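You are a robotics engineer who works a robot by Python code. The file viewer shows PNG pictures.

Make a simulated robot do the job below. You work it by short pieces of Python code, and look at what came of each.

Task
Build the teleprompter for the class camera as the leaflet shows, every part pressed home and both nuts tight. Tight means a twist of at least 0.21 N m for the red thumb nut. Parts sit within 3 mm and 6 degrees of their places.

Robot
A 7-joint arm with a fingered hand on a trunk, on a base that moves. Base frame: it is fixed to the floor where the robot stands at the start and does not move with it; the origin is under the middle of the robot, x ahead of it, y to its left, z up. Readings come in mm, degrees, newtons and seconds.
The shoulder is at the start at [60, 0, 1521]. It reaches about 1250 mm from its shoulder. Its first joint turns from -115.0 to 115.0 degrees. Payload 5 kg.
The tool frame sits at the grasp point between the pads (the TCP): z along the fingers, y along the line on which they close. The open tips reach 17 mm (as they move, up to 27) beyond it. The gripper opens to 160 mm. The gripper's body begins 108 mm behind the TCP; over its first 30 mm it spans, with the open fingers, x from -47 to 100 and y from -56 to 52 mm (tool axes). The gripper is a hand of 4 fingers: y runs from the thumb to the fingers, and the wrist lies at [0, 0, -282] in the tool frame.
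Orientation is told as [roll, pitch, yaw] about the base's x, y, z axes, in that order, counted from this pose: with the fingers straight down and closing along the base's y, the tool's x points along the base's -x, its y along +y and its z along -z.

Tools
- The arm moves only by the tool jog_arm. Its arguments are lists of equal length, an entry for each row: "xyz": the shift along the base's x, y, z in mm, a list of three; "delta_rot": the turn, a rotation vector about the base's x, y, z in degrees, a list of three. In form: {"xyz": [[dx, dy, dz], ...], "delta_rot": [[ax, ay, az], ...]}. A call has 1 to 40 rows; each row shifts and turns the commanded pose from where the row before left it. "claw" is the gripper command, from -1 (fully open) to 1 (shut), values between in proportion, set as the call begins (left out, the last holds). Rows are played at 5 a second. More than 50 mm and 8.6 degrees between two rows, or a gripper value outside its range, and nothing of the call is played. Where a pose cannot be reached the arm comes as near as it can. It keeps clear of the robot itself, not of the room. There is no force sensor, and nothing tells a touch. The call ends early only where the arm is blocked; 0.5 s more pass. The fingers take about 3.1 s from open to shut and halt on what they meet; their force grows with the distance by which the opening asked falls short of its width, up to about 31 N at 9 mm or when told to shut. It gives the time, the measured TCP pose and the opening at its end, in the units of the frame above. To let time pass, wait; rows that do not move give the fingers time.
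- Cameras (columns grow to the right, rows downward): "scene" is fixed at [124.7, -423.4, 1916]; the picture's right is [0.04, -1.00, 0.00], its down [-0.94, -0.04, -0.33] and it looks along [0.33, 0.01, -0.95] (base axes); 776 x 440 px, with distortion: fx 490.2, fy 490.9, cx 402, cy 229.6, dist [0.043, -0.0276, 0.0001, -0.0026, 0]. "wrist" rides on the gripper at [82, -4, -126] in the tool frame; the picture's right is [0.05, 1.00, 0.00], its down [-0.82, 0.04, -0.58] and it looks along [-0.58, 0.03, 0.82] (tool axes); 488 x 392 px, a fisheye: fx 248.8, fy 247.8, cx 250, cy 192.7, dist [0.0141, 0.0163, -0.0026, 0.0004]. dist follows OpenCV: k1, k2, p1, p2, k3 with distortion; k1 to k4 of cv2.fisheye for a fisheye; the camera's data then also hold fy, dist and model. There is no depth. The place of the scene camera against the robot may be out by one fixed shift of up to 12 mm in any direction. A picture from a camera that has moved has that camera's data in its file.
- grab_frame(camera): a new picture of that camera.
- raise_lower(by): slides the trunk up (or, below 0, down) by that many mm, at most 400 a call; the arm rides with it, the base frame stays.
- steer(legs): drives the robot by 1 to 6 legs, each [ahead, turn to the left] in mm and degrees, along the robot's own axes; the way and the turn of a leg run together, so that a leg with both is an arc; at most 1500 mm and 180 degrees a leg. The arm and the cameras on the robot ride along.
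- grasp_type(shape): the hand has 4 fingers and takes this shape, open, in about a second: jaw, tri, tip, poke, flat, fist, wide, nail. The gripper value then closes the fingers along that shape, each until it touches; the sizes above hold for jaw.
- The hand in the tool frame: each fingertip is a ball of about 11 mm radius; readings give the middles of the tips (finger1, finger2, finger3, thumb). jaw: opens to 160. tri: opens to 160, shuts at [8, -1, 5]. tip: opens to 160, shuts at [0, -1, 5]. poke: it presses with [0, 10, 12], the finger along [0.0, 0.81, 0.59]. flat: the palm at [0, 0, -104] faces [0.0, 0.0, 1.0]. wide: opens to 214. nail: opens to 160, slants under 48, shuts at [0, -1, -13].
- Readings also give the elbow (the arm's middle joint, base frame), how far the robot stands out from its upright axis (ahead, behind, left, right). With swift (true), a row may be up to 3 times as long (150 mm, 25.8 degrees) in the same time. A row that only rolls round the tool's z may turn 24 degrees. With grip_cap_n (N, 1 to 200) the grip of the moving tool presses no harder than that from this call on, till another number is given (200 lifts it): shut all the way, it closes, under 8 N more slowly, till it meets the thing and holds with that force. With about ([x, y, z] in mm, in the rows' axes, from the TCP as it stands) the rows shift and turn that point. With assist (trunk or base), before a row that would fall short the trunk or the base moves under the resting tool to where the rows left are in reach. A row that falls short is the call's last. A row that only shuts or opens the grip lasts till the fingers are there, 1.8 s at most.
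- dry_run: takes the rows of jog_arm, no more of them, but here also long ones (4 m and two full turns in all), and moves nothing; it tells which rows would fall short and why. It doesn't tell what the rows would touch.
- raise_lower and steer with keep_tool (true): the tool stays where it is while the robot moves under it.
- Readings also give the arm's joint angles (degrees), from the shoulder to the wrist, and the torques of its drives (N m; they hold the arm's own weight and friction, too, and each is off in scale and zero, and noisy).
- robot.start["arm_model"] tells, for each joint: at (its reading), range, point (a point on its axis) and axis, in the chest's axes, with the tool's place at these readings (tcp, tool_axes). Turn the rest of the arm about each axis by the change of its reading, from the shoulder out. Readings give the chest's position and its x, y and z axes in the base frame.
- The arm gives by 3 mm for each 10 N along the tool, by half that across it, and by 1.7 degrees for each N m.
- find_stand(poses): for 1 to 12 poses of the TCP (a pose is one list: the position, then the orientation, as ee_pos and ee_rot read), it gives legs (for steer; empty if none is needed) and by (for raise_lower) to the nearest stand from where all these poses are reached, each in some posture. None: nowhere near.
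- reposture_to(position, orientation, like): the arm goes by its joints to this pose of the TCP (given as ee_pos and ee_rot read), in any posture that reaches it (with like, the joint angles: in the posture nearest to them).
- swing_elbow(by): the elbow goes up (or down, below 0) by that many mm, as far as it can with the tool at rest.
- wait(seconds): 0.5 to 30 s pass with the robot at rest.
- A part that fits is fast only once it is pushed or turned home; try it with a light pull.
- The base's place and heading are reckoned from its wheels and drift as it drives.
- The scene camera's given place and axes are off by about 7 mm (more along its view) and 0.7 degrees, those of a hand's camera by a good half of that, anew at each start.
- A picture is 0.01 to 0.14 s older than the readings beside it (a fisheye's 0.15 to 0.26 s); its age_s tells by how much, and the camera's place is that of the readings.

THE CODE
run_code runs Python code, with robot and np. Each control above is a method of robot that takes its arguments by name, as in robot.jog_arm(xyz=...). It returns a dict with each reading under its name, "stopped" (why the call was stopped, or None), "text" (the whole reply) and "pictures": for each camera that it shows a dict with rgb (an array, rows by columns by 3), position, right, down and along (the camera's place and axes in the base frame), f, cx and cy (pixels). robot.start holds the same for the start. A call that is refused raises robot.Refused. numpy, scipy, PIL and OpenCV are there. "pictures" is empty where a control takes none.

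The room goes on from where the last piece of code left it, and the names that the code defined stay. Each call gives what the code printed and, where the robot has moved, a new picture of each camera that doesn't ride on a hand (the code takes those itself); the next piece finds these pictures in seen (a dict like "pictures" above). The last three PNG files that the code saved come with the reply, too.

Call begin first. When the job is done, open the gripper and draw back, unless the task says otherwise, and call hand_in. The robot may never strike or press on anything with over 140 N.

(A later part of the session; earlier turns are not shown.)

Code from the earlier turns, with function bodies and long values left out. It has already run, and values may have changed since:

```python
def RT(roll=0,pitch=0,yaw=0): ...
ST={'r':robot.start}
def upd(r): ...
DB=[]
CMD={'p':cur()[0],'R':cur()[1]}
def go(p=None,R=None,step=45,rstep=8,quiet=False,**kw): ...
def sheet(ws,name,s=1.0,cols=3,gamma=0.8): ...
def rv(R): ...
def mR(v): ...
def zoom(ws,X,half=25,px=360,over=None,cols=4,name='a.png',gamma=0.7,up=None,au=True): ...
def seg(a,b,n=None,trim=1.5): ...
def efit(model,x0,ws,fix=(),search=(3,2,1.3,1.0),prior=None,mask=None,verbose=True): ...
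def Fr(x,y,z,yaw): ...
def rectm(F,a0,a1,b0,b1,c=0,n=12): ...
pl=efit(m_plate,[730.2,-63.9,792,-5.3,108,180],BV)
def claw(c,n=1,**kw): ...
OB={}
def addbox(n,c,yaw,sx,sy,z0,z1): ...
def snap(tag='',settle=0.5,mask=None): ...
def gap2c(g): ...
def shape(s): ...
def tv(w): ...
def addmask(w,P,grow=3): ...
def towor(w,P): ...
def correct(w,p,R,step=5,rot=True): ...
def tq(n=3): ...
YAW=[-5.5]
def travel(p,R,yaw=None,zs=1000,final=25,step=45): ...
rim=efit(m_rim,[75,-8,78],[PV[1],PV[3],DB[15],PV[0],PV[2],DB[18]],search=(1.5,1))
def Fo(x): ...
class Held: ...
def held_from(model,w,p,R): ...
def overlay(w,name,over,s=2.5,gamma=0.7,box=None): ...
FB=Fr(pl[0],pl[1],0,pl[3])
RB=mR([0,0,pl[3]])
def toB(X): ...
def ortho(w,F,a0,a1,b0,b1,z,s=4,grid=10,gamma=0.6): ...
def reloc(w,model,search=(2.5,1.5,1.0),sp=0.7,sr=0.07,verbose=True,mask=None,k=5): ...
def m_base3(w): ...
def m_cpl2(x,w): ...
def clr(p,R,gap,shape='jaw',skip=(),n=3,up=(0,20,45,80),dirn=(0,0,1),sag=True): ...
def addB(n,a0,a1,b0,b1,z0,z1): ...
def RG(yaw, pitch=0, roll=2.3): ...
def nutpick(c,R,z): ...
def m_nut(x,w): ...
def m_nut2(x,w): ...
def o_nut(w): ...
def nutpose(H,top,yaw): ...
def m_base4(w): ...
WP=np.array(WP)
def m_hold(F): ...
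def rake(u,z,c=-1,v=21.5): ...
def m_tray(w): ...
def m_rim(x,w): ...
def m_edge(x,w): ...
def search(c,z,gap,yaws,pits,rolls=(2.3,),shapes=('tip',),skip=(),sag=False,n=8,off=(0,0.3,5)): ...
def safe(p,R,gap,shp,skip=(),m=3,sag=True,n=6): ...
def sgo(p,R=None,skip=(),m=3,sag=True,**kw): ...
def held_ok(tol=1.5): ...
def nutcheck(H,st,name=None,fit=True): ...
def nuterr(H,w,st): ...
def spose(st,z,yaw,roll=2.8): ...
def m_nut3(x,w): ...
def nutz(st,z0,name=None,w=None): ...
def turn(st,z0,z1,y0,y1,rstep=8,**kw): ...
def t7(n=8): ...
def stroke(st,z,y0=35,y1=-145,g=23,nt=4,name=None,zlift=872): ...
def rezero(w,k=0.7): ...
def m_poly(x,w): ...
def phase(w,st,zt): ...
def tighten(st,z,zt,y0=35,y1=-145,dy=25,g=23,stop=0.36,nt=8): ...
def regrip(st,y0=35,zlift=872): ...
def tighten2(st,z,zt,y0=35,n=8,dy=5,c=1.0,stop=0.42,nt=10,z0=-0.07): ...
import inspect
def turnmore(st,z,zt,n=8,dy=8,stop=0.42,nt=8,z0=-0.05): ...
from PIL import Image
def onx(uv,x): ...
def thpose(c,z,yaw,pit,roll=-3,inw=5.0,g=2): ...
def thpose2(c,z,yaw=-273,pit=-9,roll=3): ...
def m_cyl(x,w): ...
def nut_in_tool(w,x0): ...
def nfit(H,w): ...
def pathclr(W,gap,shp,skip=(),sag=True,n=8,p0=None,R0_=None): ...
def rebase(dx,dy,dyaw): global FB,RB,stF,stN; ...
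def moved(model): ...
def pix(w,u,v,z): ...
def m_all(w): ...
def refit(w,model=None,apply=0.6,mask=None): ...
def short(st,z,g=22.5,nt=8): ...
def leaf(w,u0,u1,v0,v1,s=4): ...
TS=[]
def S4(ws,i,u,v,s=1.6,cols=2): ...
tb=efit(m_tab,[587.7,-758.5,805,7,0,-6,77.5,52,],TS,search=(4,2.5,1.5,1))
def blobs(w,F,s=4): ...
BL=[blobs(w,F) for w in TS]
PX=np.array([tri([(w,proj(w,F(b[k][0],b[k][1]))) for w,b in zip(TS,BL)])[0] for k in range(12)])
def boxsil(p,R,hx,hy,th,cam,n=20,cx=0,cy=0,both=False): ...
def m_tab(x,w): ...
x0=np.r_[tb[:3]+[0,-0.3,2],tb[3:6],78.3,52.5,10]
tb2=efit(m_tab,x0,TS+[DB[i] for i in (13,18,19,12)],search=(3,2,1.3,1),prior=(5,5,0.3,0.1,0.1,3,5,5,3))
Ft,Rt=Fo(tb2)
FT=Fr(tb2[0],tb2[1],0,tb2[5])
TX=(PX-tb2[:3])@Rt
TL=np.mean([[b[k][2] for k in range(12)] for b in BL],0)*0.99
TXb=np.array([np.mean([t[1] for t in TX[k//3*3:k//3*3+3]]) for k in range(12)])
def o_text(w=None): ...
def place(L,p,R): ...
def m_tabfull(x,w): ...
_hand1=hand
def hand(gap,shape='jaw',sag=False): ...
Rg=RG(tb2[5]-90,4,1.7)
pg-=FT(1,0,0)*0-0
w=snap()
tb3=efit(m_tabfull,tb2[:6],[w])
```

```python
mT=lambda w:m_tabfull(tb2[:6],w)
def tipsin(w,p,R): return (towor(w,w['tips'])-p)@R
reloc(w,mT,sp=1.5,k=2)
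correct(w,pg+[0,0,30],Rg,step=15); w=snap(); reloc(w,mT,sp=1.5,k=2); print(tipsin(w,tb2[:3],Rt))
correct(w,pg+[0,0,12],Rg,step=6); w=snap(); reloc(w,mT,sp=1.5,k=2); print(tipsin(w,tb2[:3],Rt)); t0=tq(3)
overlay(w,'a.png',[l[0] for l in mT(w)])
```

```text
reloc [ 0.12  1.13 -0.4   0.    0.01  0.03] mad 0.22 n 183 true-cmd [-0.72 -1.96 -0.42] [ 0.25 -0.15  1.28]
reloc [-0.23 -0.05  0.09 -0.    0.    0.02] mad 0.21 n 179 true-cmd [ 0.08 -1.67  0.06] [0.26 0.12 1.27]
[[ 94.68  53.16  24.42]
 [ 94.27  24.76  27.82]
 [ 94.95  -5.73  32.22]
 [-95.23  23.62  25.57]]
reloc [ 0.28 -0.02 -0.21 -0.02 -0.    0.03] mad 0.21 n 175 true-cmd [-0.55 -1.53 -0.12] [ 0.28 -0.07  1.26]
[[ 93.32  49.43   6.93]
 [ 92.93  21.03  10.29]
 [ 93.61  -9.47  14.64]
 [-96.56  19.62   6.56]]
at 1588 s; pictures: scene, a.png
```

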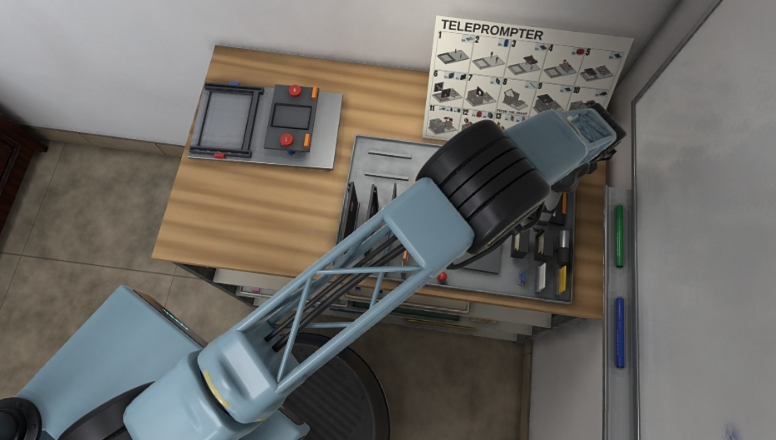

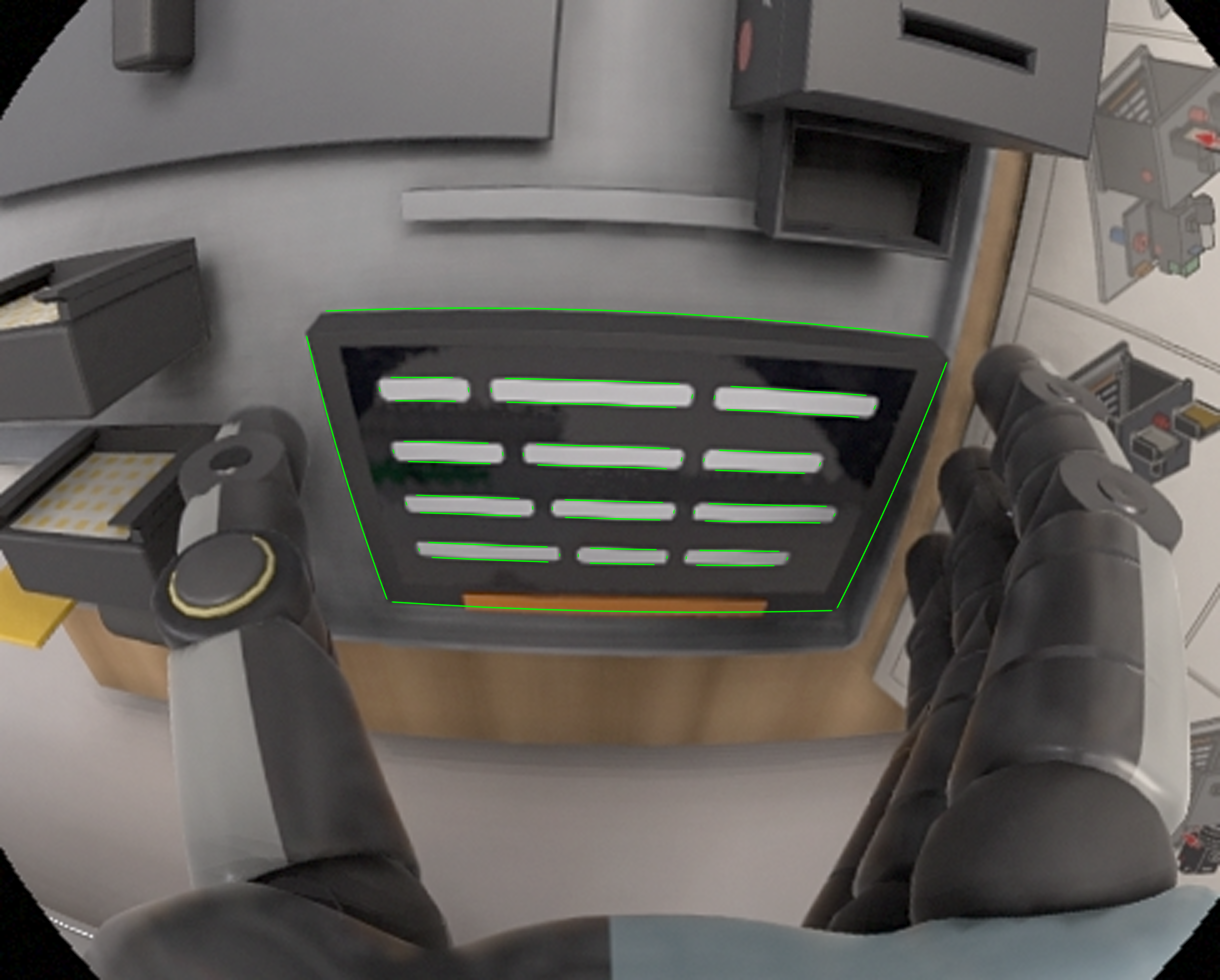

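```python
correct(w,pg+[0,0,1],Rg,step=3); w=snap(); reloc(w,mT,sp=1.5,k=2); print(tipsin(w,tb2[:3],Rt),towor(w,w['tips'])[:,2],tq(3)-t0)
go(CMD['p']+[0,0,-2.5],step=1.5,quiet=True); w=snap(); reloc(w,mT,sp=1.5,k=2); print(tipsin(w,tb2[:3],Rt),towor(w,w['tips'])[:,2],tq(3)-t0)
overlay(w,'a.png',[l[0] for l in mT(w)])
```

```text
reloc [ 0.16  0.11 -0.6  -0.02  0.    0.01] mad 0.21 n 168 true-cmd [-2.31 -0.91  0.22] [0.35 0.19 1.27]
[[ 92.17  47.67  -4.18]
 [ 91.78  19.27  -0.81]
 [ 92.46 -11.23   3.55]
 [-97.73  18.05  -3.05]] [810.19 808.07 806.51 806.18] [-0.4   0.6   0.44  0.65 -0.29  0.24 -0.05]
reloc [-0.2  -0.02 -0.61 -0.01 -0.   -0.01] mad 0.23 n 165 true-cmd [-1.66 -1.07  0.32] [ 0.12 -0.03  1.35]
[[ 92.8   47.31  -6.24]
 [ 92.45  18.92  -2.78]
 [ 92.61 -12.14   1.14]
 [-97.04  17.28  -5.77]] [808.09 806.06 803.97 803.35] [-0.11  0.67 -0.15  1.63 -0.35  0.06 -0.02]
at 1593 s; pictures: scene, a.png
```

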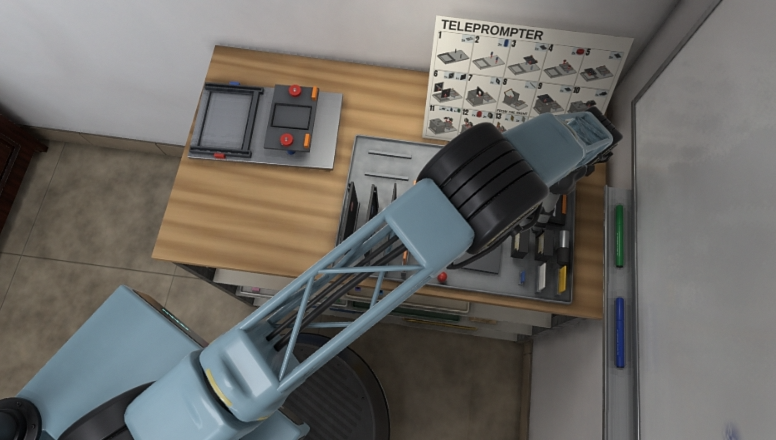

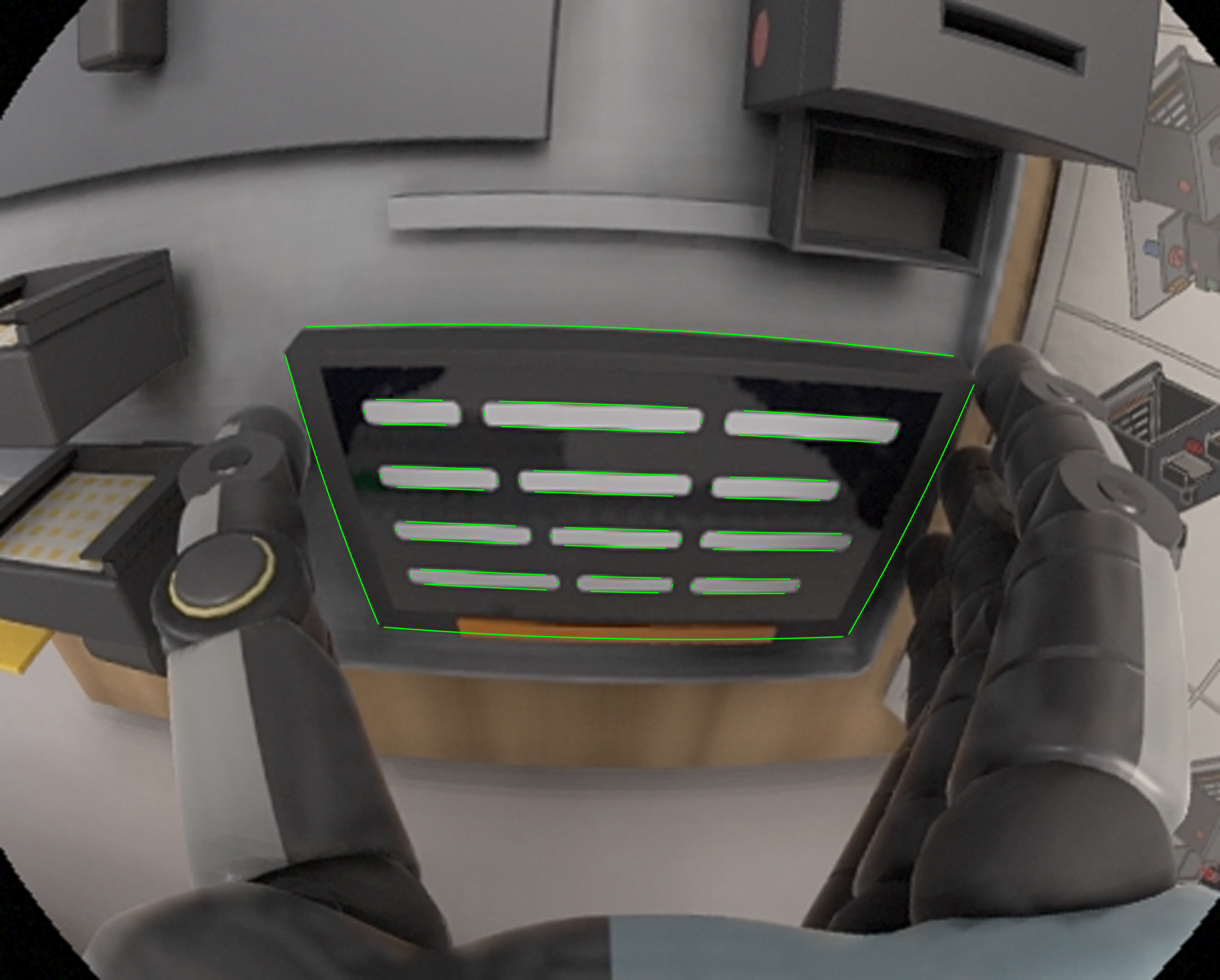

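```python
def o_tab(w): return o_text()+boxsil(np.zeros(3),np.eye(3),77.9,51.8,10,w['position'],n=10)
HT=held_from(o_tab,w,tb2[:3],Rt)
def hfit(H,w,prior=(3,3,3,4,4,4),search=(4,2.5,1.5,1)):
    H.fit(w,prior=prior,search=search,verbose=False); print('t',ST['r']['time'],'gap',w['gap'],'H.p',H.p,'H.rot',rv(H.R@H.R0.T) if hasattr(H,'R0') else '','tips in part',((w['tips']-H.p)@H.R).ravel())
HT.R0=HT.R.copy()
claw(-0.365,2); upd(robot.wait(seconds=0.8)); w=snap(); hfit(HT,w)
go(CMD['p']+[0,0,16],step=4,quiet=True); w=snap(); hfit(HT,w)
upd(robot.wait(seconds=3)); w=snap(); hfit(HT,w)
overlay(w,'a.png',HT.over(w))
```

```text
t 1596.2 gap 154.5 H.p [-17.82  -0.01   3.14] H.rot [-0.37  0.25 -0.11] tips in part [ 84.95  47.12  -6.03  85.19  17.73  -4.01  86.09 -12.08  -0.6  -89.2   17.42  -6.66]
t 1597.9 gap 154.3 H.p [-17.77  -0.24   3.46] H.rot [-0.48  0.74 -0.08] tips in part [ 85.16  47.06  -6.26  85.4   17.69  -3.99  85.39 -12.15   0.66 -90.11  16.76  -5.54]
t 1601.4 gap 154.5 H.p [-17.78  -0.41   3.55] H.rot [-0.46  0.72 -0.07] tips in part [ 85.57  46.57  -8.57  85.56  17.74  -3.87  85.56 -12.1    0.78 -89.95  16.76  -5.47]
at 1601 s; pictures: scene, a.png
```

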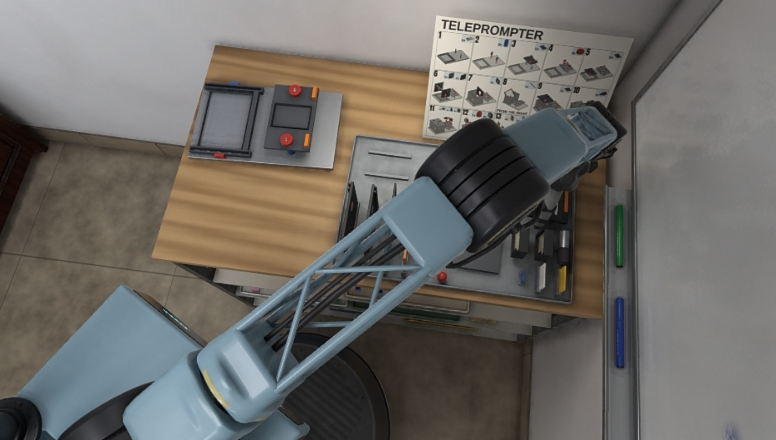

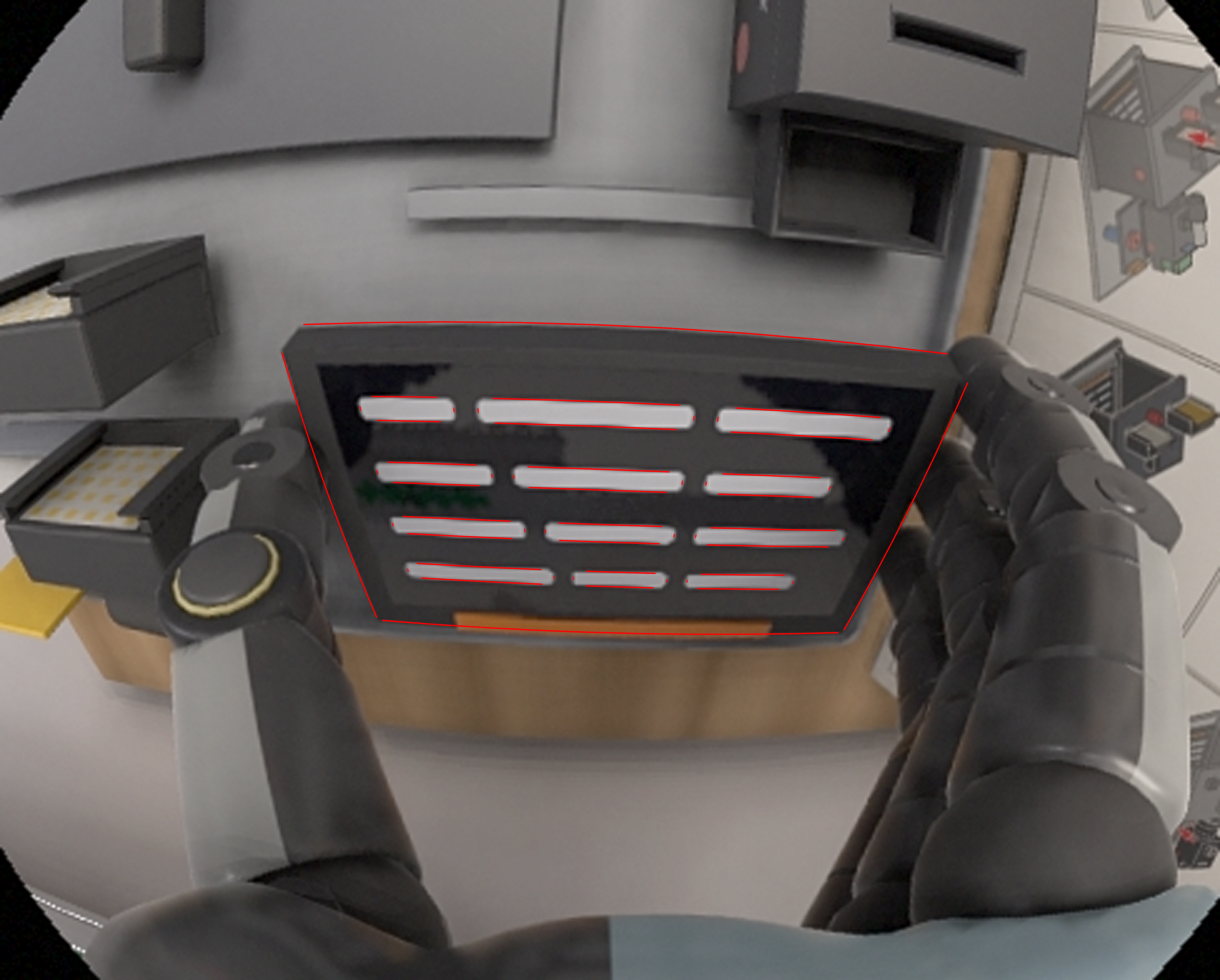

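```python
def tabpose(th,bf,zf,a=0):
    R=mR([0,0,pl[3]+180])@mR([th,0,0]); return FB(a,bf,zf)-R@[0,-52,-10],R
OB.pop('tablet',None)
pe,Re=HT.toolpose(*tabpose(20,154.3,795.5)); print(pe,rv(Re@RT(0,0,pl[3]-270).T),(pe+w['tips']@Re.T)[:,2],clr(pe,Re,156,'wide',n=4,sag=False))
go(CMD['p']+[0,0,60],step=12,quiet=True); go([600,-700,985],step=20,quiet=True)
def dry(W):
    X=[];D=[];pp,Rp=CMD['p'],CMD['R']
    for p,R in W: X.append(list(map(float,np.array(p)-pp))); D.append(list(map(float,rv(R@Rp.T)))); pp,Rp=np.array(p,float),R
    return robot.dry_run(xyz=X,delta_rot=D)['text']
Rc=CMD['R']
W=[([660,-450,985],mR([0,0,-60])@Rc),([700,-200,985],mR([0,0,-120])@Rc),(pe+[0,-30,120],mR([0,0,-177])@Rc),(pe+[0,0,30],Re),(pe,Re)]
print(dry(W))
```

```text
[757.54  31.25 829.89] [-12.     2.09  -0.13] [830.55 825.12 819.28 823.28] [(-0.2, 'slotN'), (2.8, 'slotF'), (13.8, 'base'), (20.5, 'cross')]
every row is in reach
fingertips at the last pose, as now bent (base frame): [[671.0, 3.0, 832.0], [672.0, 32.0, 826.0], [673.0, 61.0, 819.0], [847.0, 25.0, 823.0]]
at 1604 s; pictures: scene
```

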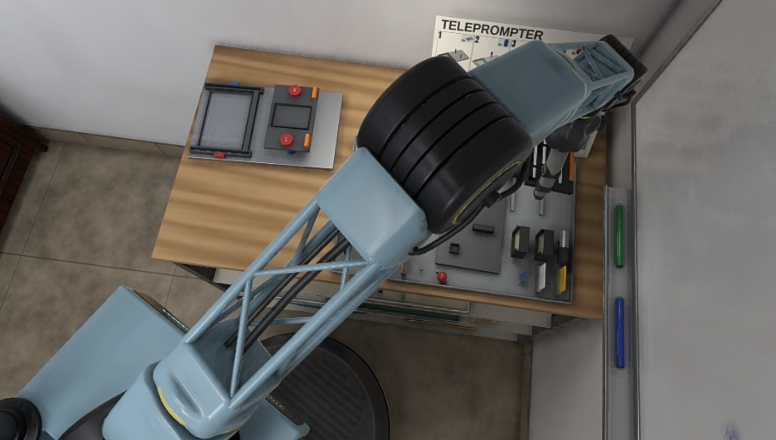

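```python
pe,Re=HT.toolpose(*tabpose(20,154.3,795.5)); W[3]=(pe+[0,0,30],Re)
for p,R in W[:4]: r=go(p,R,step=30 if p[2]>900 else 15,rstep=6,quiet=True); assert r['finger_gap']>152
YAW[0]=pl[3]-270
def m_pocket(w): return rectm(lambda a,b,c=0:FB(a,b,795),-79.2,79.2,50.1,156.1,n=14)
def m_front(w): return [seg(FB(-107,179.1,pl[2]),FB(107,179.1,pl[2]),24),seg(FB(107.3,20,pl[2]),FB(107.3,178,pl[2]),16),seg(FB(-107.3,20,pl[2]),FB(-107.3,178,pl[2]),16)]
def m_big(w): return m_all(w)+m_front(w)
def tabcheck(name=None):
    w=snap(); hfit(HT,w,search=(2.5,1.5,1)); addmask(w,HT.pts(w),4); reloc(w,m_big)
    p,R=HT.world(w); q=[toB(p+R@[s*78,-52,-10]) for s in(1,-1)]; print('front bottom corners',q,'tilt %.1f'%np.degrees(np.arccos(R[2,2])),'tips z',towor(w,w['tips'])[:,2])
    if name: overlay(w,name,HT.over(w)+[l[0] for l in m_big(w)+m_pocket(w)])
    return w
w=tabcheck('a.png')
```

```text
t 1614.3 gap 154.4 H.p [-17.69  -0.74   4.24] H.rot [-0.75  0.78 -0.26] tips in part [ 84.83  46.86  -8.12  83.53  17.12  -3.49  86.02 -12.94   1.17 -89.59  17.13  -4.37]
reloc [ 0.52 -0.62  0.04 -0.01 -0.   -0.01] mad 0.25 n 131 true-cmd [ 1.4  -0.2  -0.33] [-0.17  0.1   1.35]
front bottom corners [array([-78.02, 151.8 , 824.85]), array([ 77.92, 155.82, 823.69])] tilt 20.2 tips z [860.85 854.91 848.9  852.8 ]
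at 1614 s; pictures: scene, a.png
```

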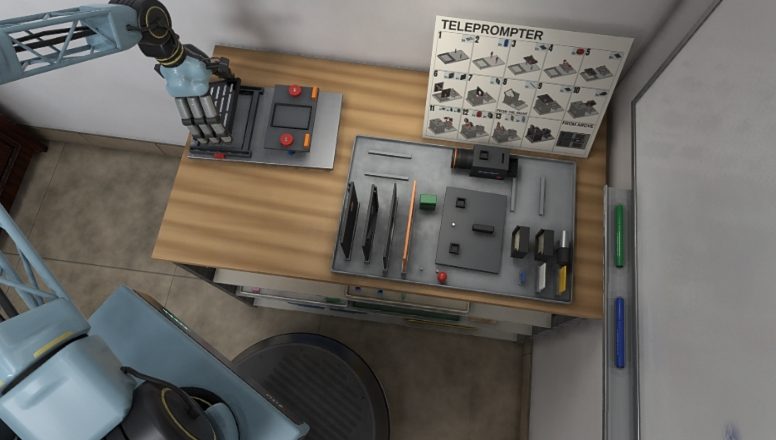

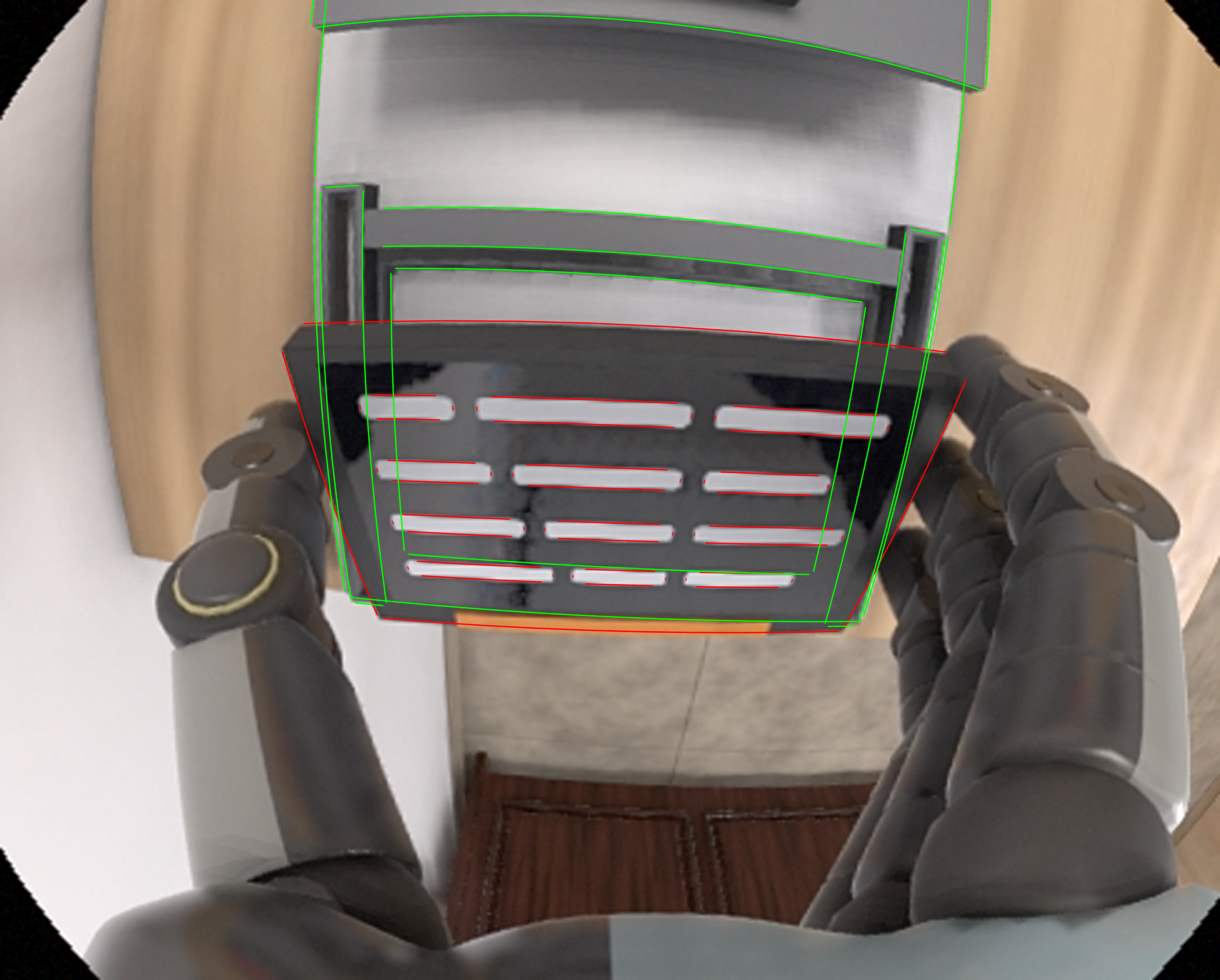

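```python
correct(w,*HT.toolpose(*tabpose(20.5,152.5,803)),step=6); w=tabcheck()
correct(w,*HT.toolpose(*tabpose(20.5,152.8,796.5)),step=2); w=tabcheck('a.png')
```

```text
t 1616.0 gap 154.8 H.p [-17.55  -1.06   4.65] H.rot [-0.64  1.57 -0.28] tips in part [ 85.18  46.63  -8.16  83.86  16.95  -3.12  86.33 -13.03   1.95 -89.26  17.03  -4.36]
reloc [ 0.45 -0.51  1.    0.01 -0.   -0.  ] mad 0.23 n 135 true-cmd [ 1.27 -1.31  0.31] [-0.03  0.39  1.21]
front bottom corners [array([-77.78, 150.95, 803.02]), array([ 78.22, 150.75, 802.54])] tilt 21.2 tips z [840.36 834.35 828.26 832.68]
t 1617.9 gap 154.9 H.p [-17.56  -1.09   4.82] H.rot [-0.57  1.83 -0.26] tips in part [ 85.19  46.67  -8.11  83.88  17.02  -2.93  86.36 -12.94   2.28 -89.23  17.    -4.36]
reloc [ 0.63  0.41  0.07  0.01  0.   -0.01] mad 0.21 n 125 true-cmd [ 0.61 -1.99  1.52] [-0.23  0.07  1.25]
front bottom corners [array([-78.4 , 151.77, 796.63]), array([ 77.6 , 151.87, 797.66])] tilt 20.9 tips z [833.61 827.86 822.   827.66]
at 1618 s; pictures: scene, a.png
```

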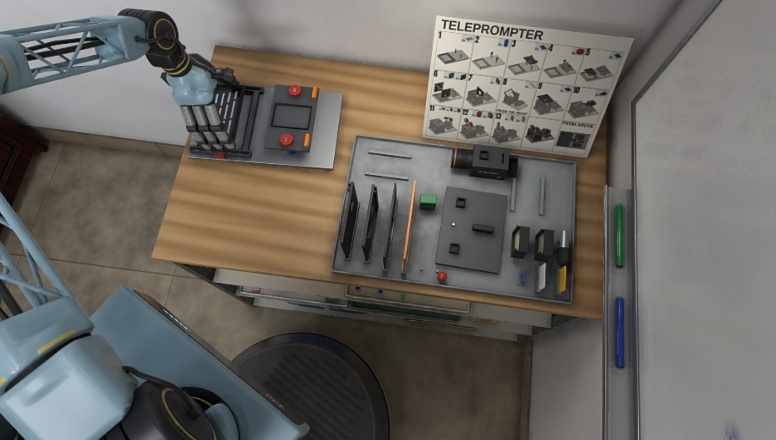

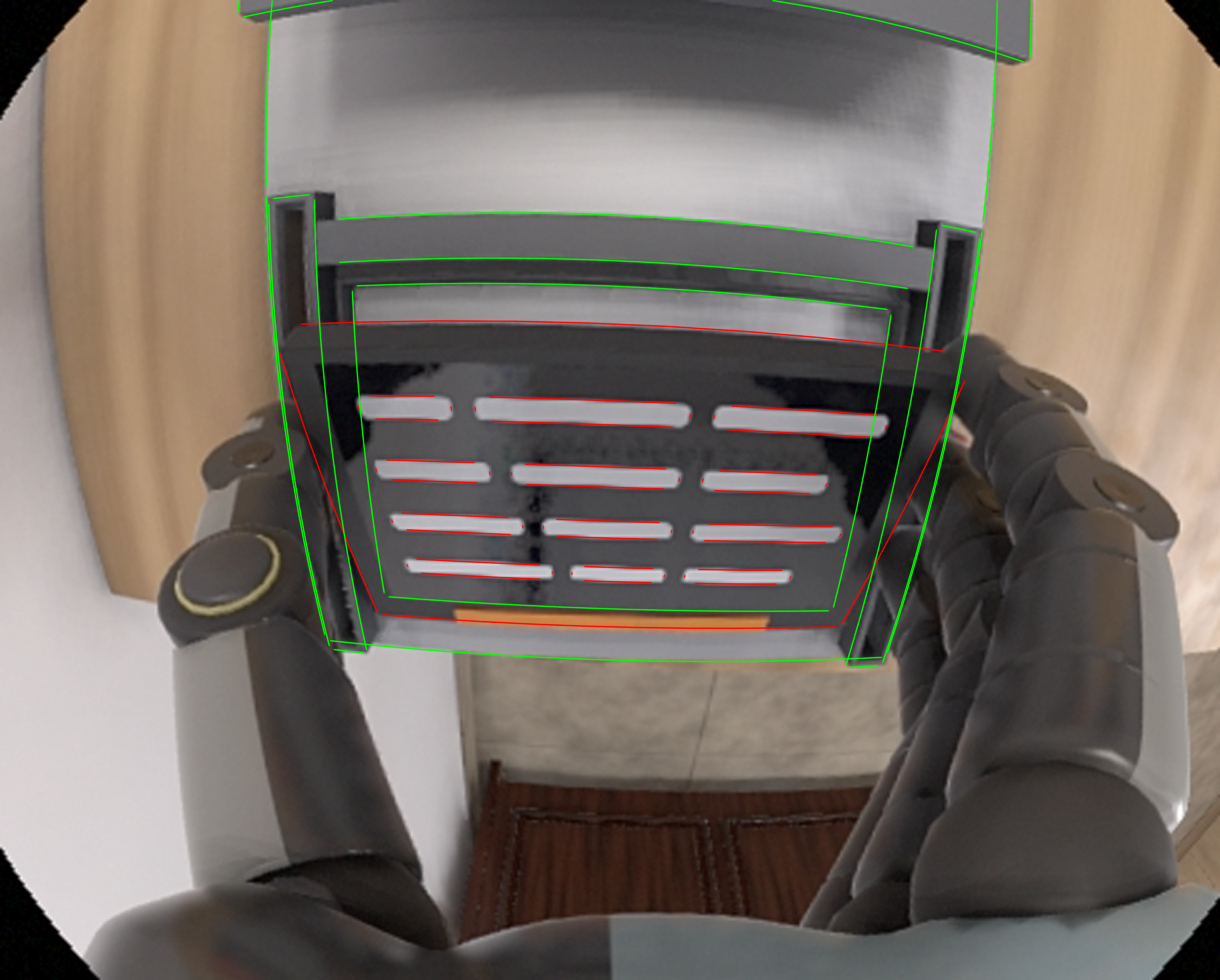

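```python
go(CMD['p']+RB@[0.4,2.6,-1.5],step=1.5,quiet=True); w=tabcheck('a.png')
```

```text
t 1619.2 gap 154.4 H.p [-17.42  -0.98   4.58] H.rot [-0.66  1.41 -0.26] tips in part [ 85.08  46.54  -8.13  83.77  16.85  -3.16  86.26 -13.15   1.82 -89.35  16.87  -4.32]
reloc [ 0.18 -0.36  0.72  0.01  0.   -0.01] mad 0.24 n 125 true-cmd [ 0.76 -3.23  1.58] [-0.33  0.17  1.28]
front bottom corners [array([-77.99, 153.19, 795.93]), array([ 78.  , 153.29, 796.47])] tilt 20.6 tips z [832.35 826.55 820.64 826.08]
at 1619 s; pictures: scene, a.png
```

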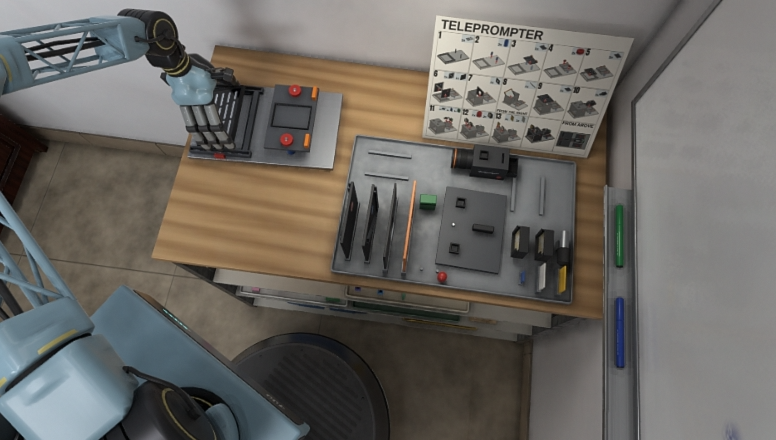

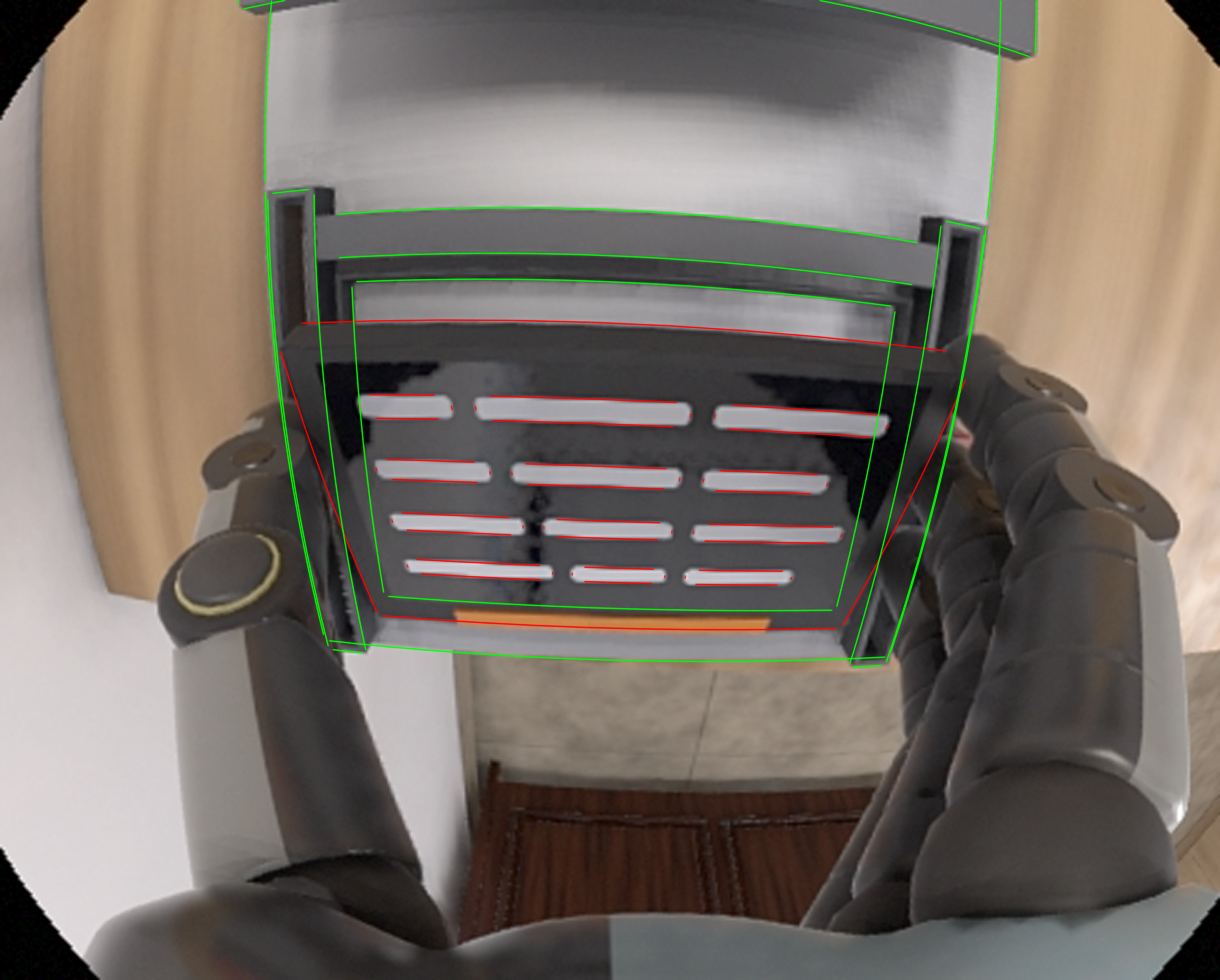

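```python
go(CMD['p']+RB@[0,1.3,0],step=1.5,quiet=True); w=tabcheck()
claw(-0.415,2); upd(robot.wait(seconds=1.0)); w1=snap(); print(w1['gap'])
claw(-0.47,2); upd(robot.wait(seconds=0.6)); w2=snap(); print(w2['gap'])
claw(-0.53,2); go(CMD['p']+[0,0,25],step=6,quiet=True)
R=RG(pl[3]-270,0,0); go(FB(0,85,880),R,step=15,quiet=True); w=snap(); reloc(w,m_big)
p0,R0t=tabpose(0,155.1,795); x=efit(m_tabfull,[*p0,0,0,0][:3]+list(rv(R0t)),[w],search=(5,3,2,1))
Rx=mR(x[3:6]); print('centre',toB(x[:3]),'rot',rv(Rx@R0t.T)@RB,[toB(x[:3]+Rx@[a*78,b*52,0])[2] for a in(-1,1) for b in(-1,1)])
overlay(w,'a.png',[(l[0],(255,0,0)) for l in m_tabfull(x,w)]+[l[0] for l in m_big(w)]); sheet([w1,w2],'b.png',cols=2,s=1.3)
```

```text
t 1620.2 gap 154.4 H.p [-17.28  -1.04   4.72] H.rot [-0.63  1.76 -0.2 ] tips in part [ 85.1   46.45  -8.2   83.82  16.8   -3.06  86.33 -13.17   2.11 -89.3   16.64  -4.3 ]
reloc [ 0.41 -0.13  0.98  0.01 -0.   -0.01] mad 0.24 n 122 true-cmd [ 0.58 -4.14  1.9 ] [-0.46  0.16  1.31]
front bottom corners [array([-78.02, 153.17, 795.62]), array([ 77.98, 153.23, 796.35])] tilt 21.1 tips z [832.72 826.84 820.87 826.44]
154.8
158.2
reloc [ 0.42 -0.32 -0.99 -0.01  0.   -0.01] mad 0.22 n 225 true-cmd [ 0.02 -0.8  -0.45] [-0.21 -0.1   1.27]
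[758.62  39.83 805.87  -0.59  -0.38 176.61] mad 0.22 n 182 sd [0.06 0.1  0.19 0.27 0.36 0.08]
centre [  0.26 100.84 805.87] rot [ 0.26 -0.38 -0.01] [np.float64(806.6210254237143), np.float64(806.1482587318932), np.float64(805.5975097546155), np.float64(805.1247430627944)]
at 1628 s; pictures: scene, a.png, b.png
```

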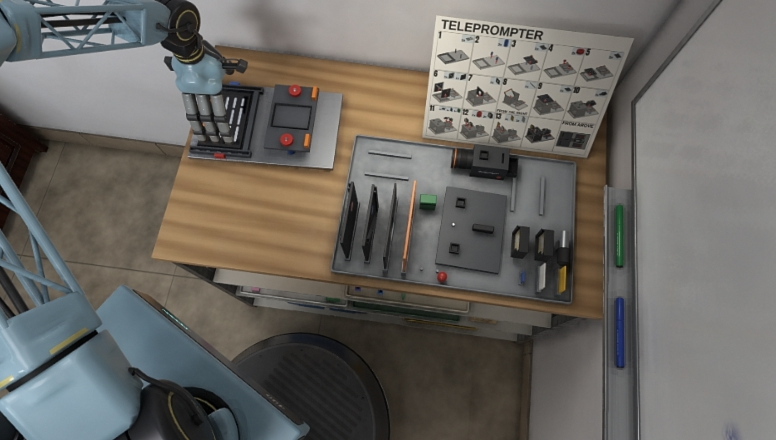

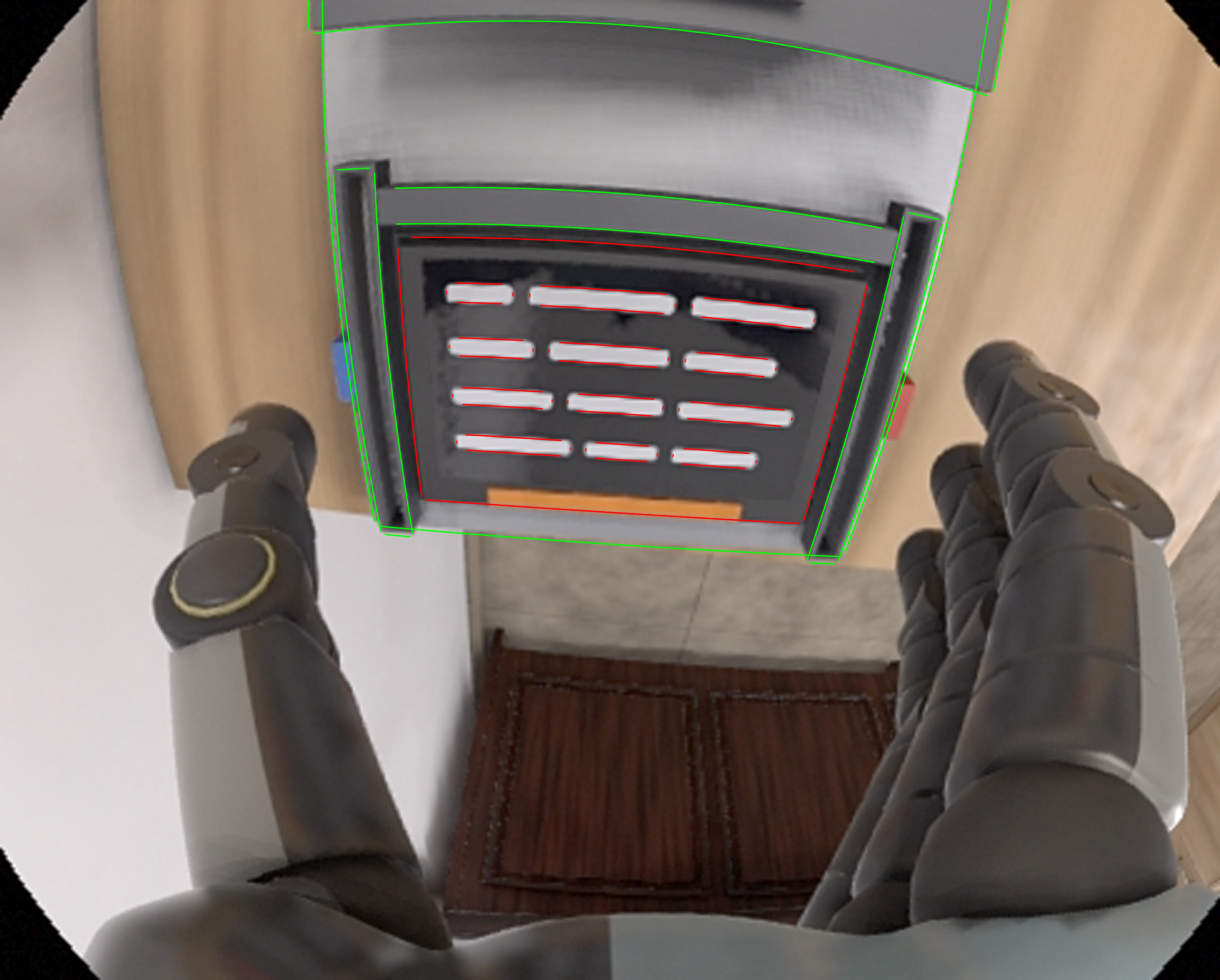

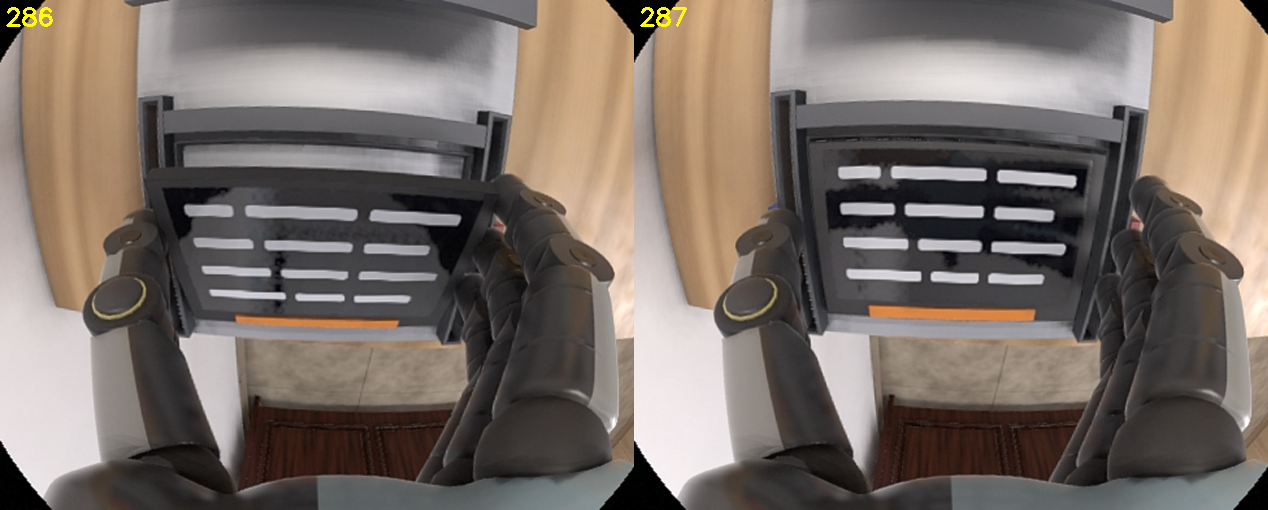

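```python
L=[w]; shape('jaw')
for (a,b,z,yaw) in [(-10,105,890,-183.4),(0,110,890,-93.4),(10,105,890,-3.4)]:
    R=RG(yaw,0,0); p=FB(a,b,z)-R@[-30,0,0]; travel(p,R,yaw=yaw,zs=880); w=snap(); reloc(w,m_big); L.append(w)
def tabfit(L):
    x=efit(m_tabfull,list(FB(0,102,805.3))+list(rv(R0t)),L,search=(3,2,1)); Rx=mR(x[3:6])
    print('centre',toB(x[:3]),'rot',rv(Rx@R0t.T)@RB,[toB(x[:3]+Rx@[a*78,b*52,0]) for a in(-1,1) for b in(-1,1)]); return x
x=tabfit(L)
for w in L: tabfit([w])
zoom(L[1:],FB(0,103,800),110,560,cols=3)
```

```text
t 1632.2 pos [779.6, 41.6, 889.3] rot [0.0, 0.1, 177.7] gap 159.5 stop None q [-63.3, 60.0, -25.2, 85.3, 33.2, 42.1, 81.5] elb [447.4, 80.1, 1490.6]
reloc [-0.05  1.5   0.18 -0.   -0.   -0.02] mad 0.21 n 266 true-cmd [-0.01  0.92  0.05] [-0.04 -0.13  1.05]
t 1635.8 pos [761.7, 78.0, 890.4] rot [-0.1, 0.0, -92.1] gap 159.5 stop None q [-52.9, 56.3, -4.3, 86.9, 6.0, 37.1, 12.8] elb [453.7, 13.7, 1514.7]
reloc [-0.24  1.27 -0.29 -0.01  0.    0.  ] mad 0.22 n 321 true-cmd [-0.35  0.31  0.05] [-0.01  0.16  1.17]
t 1639.4 pos [739.1, 43.4, 890.7] rot [-0.1, 0.1, -2.3] gap 159.5 stop None q [-36.8, 55.3, 16.0, 92.1, -22.8, 36.0, -57.9] elb [468.7, -92.8, 1521.5]
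reloc [ 0.06  1.02 -0.17 -0.    0.   -0.  ] mad 0.21 n 313 true-cmd [1.59 0.17 0.74] [-0.08  0.14  1.09]
[758.84  41.95 805.81   0.05  -0.47 176.67] mad 0.20 n 681 sd [0.04 0.03 0.06 0.12 0.2  0.04]
centre [  0.35 102.97 805.81] rot [0.3  0.04 0.06] [array([ 78.29, 155.05, 806.02]), array([ 78.4 ,  51.05, 805.47]), array([-77.71, 154.89, 806.14]), array([-77.6 ,  50.9 , 805.59])]
[758.63  39.83 805.85  -0.55  -0.29 176.62] mad 0.23 n 181 sd [0.06 0.09 0.19 0.28 0.37 0.08]
centre [  0.27 100.85 805.85] rot [ 0.2  -0.35  0.  ] [array([ 78.26, 152.85, 806.51]), array([ 78.27,  48.85, 806.15]), array([-77.74, 152.84, 805.56]), array([-77.73,  48.84, 805.2 ])]
[758.98  42.04 806.28   0.47  -0.25 176.61] mad 0.18 n 171 sd [0.13 0.04 0.26 0.26 0.39 0.06]
centre [  0.48 103.07 806.28] rot [ 0.15  0.31 -0.  ] [array([ 78.48, 155.06, 806.  ]), array([ 78.48,  51.06, 805.72]), array([-77.51, 155.07, 806.84]), array([-77.52,  51.07, 806.56])]
[758.99  42.56 806.48   0.16  -0.73 176.64] mad 0.22 n 180 sd [0.07 0.17 0.28 0.29 0.33 0.11]
centre [  0.46 103.59 806.48] rot [0.47 0.12 0.03] [array([ 78.44, 155.63, 806.74]), array([ 78.49,  51.63, 805.9 ]), array([-77.56, 155.55, 807.06]), array([-77.51,  51.55, 806.21])]
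[758.79  41.68 805.82  -0.88  -1.45 176.83] mad 0.22 n 180 sd [0.13 0.05 0.28 0.31 0.45 0.07]
centre [  0.31 102.7  805.82] rot [ 0.95 -0.54  0.22] [array([ 78.11, 154.99, 807.42]), array([ 78.51,  51.  , 805.69]), array([-77.89, 154.4 , 805.95]), array([-77.48,  50.41, 804.22])]
at 1640 s; pictures: scene, a.png
```

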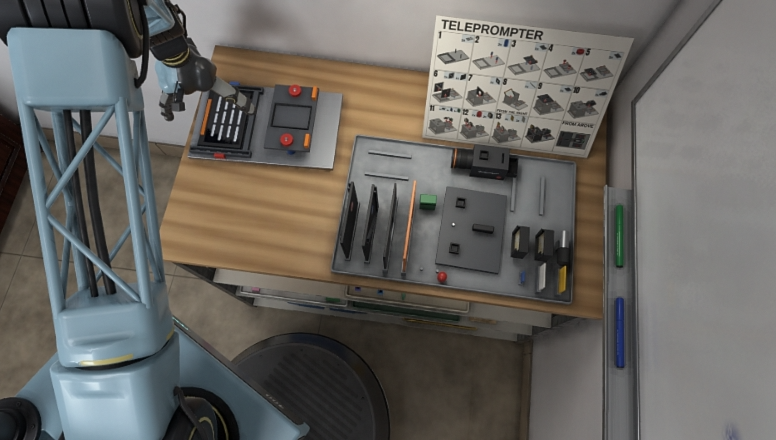

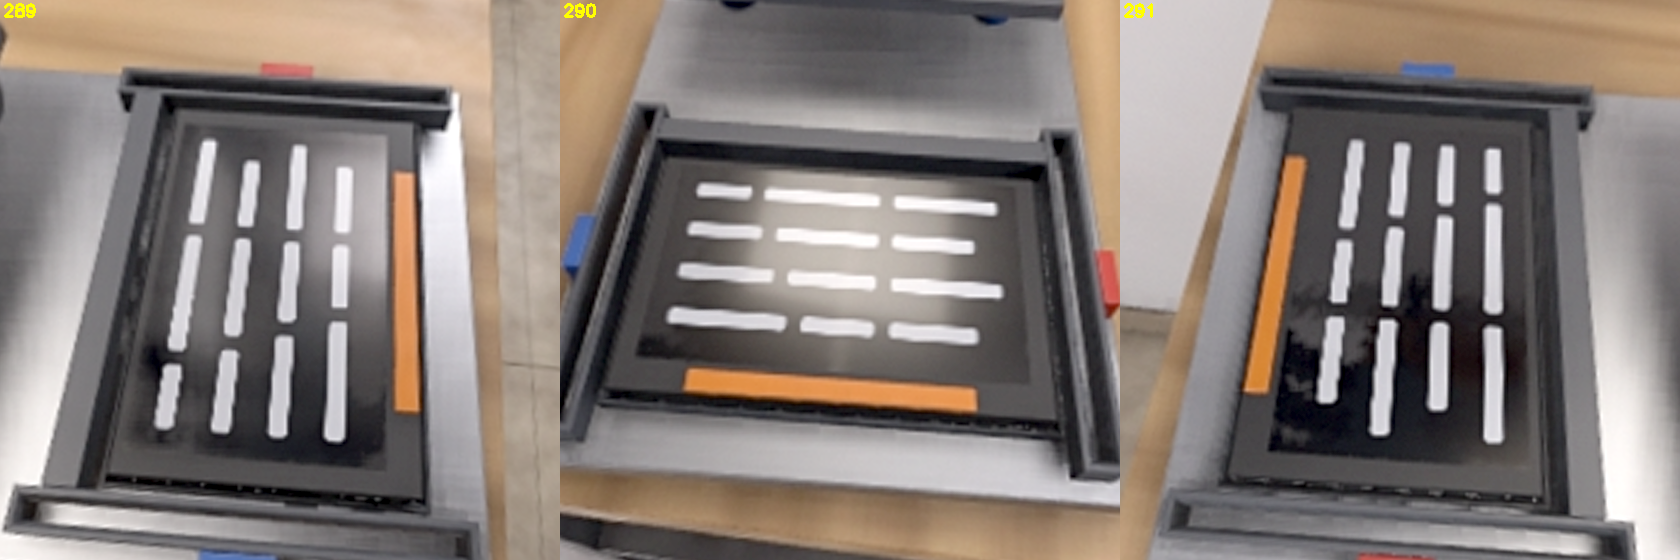

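```python
def press(dz_list,nt=3,stop=12):
    t0=tq(nt); e0=np.array(ST['r']['ee_pos'])-CMD['p']
    for dz in dz_list:
        go(CMD['p']+[0,0,dz],step=1.5,quiet=True); t=tq(nt); e=np.array(ST['r']['ee_pos'])-CMD['p']-e0
        print('z %.1f lag'%ST['r']['ee_pos'][2],e,'dtq',(t-t0)[:4])
        if (t-t0)[1]>stop: break
claw(gap2c(108),2); R=RG(pl[3]-90,0,0.9); travel(FB(0,103,835),R,yaw=pl[3]-90,zs=880,final=12); w=snap(); reloc(w,m_big); wa=w; tabfit([w]); rezero(w)
correct(w,FB(0,103,828),R,step=3); press([-2,-2,-2,-2,-1.5],stop=13)
go(CMD['p']+[0,0,16.5],step=4,quiet=True); w=snap(); reloc(w,m_big); tabfit([w])
zoom([wa,w],FB(0,103,800),110,600,cols=2)
```

```text
t 1645.7 pos [759.6, 41.0, 835.5] rot [0.6, 0.0, -92.0] gap 107.7 stop None q [-50.0, 60.1, -4.0, 87.8, 6.3, 31.8, 9.7] elb [473.3, -2.7, 1481.8]
reloc [ 0.18 -0.19 -0.1  -0.01  0.    0.  ] mad 0.16 n 206 true-cmd [-0.19 -1.5   1.01] [0.04 0.26 1.32]
[759.18  41.14 806.16   0.03  -0.39 176.63] mad 0.24 n 167 sd [0.07 0.08 0.14 0.29 0.2  0.1 ]
centre [  0.74 102.18 806.16] rot [0.25 0.03 0.01] [array([ 78.73, 154.2 , 806.35]), array([ 78.75,  50.2 , 805.9 ]), array([-77.27, 154.17, 806.43]), array([-77.25,  50.17, 805.97])]
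z 825.4 lag [-0.1 -1.1 -0.1] dtq [-1.21 -0.99 -0.22 -0.78]
z 824.0 lag [ 0.  -0.4  0.5] dtq [-0.88  1.64 -1.04  0.78]
z 824.0 lag [ 0.  -0.8  2.5] dtq [-0.63  2.65  0.3   1.11]
z 823.8 lag [ 0.2 -0.7  4.3] dtq [-0.76  5.57 -0.17  2.84]
z 823.8 lag [ 0.  -0.7  5.8] dtq [-1.33  7.62 -0.2   2.93]
reloc [ 0.4  -0.05 -0.41 -0.   -0.   -0.01] mad 0.17 n 189 true-cmd [ 1.68 -0.35 -0.07] [0.11 0.29 1.21]
[759.37  41.04 806.16   0.35  -0.43 176.6 ] mad 0.24 n 163 sd [0.06 0.09 0.15 0.25 0.21 0.1 ]
centre [  0.93 102.09 806.16] rot [ 0.27  0.24 -0.01] [array([ 78.94, 154.08, 806.08]), array([ 78.92,  50.08, 805.59]), array([-77.06, 154.11, 806.73]), array([-77.08,  50.11, 806.24])]
at 1662 s; pictures: scene, a.png
```

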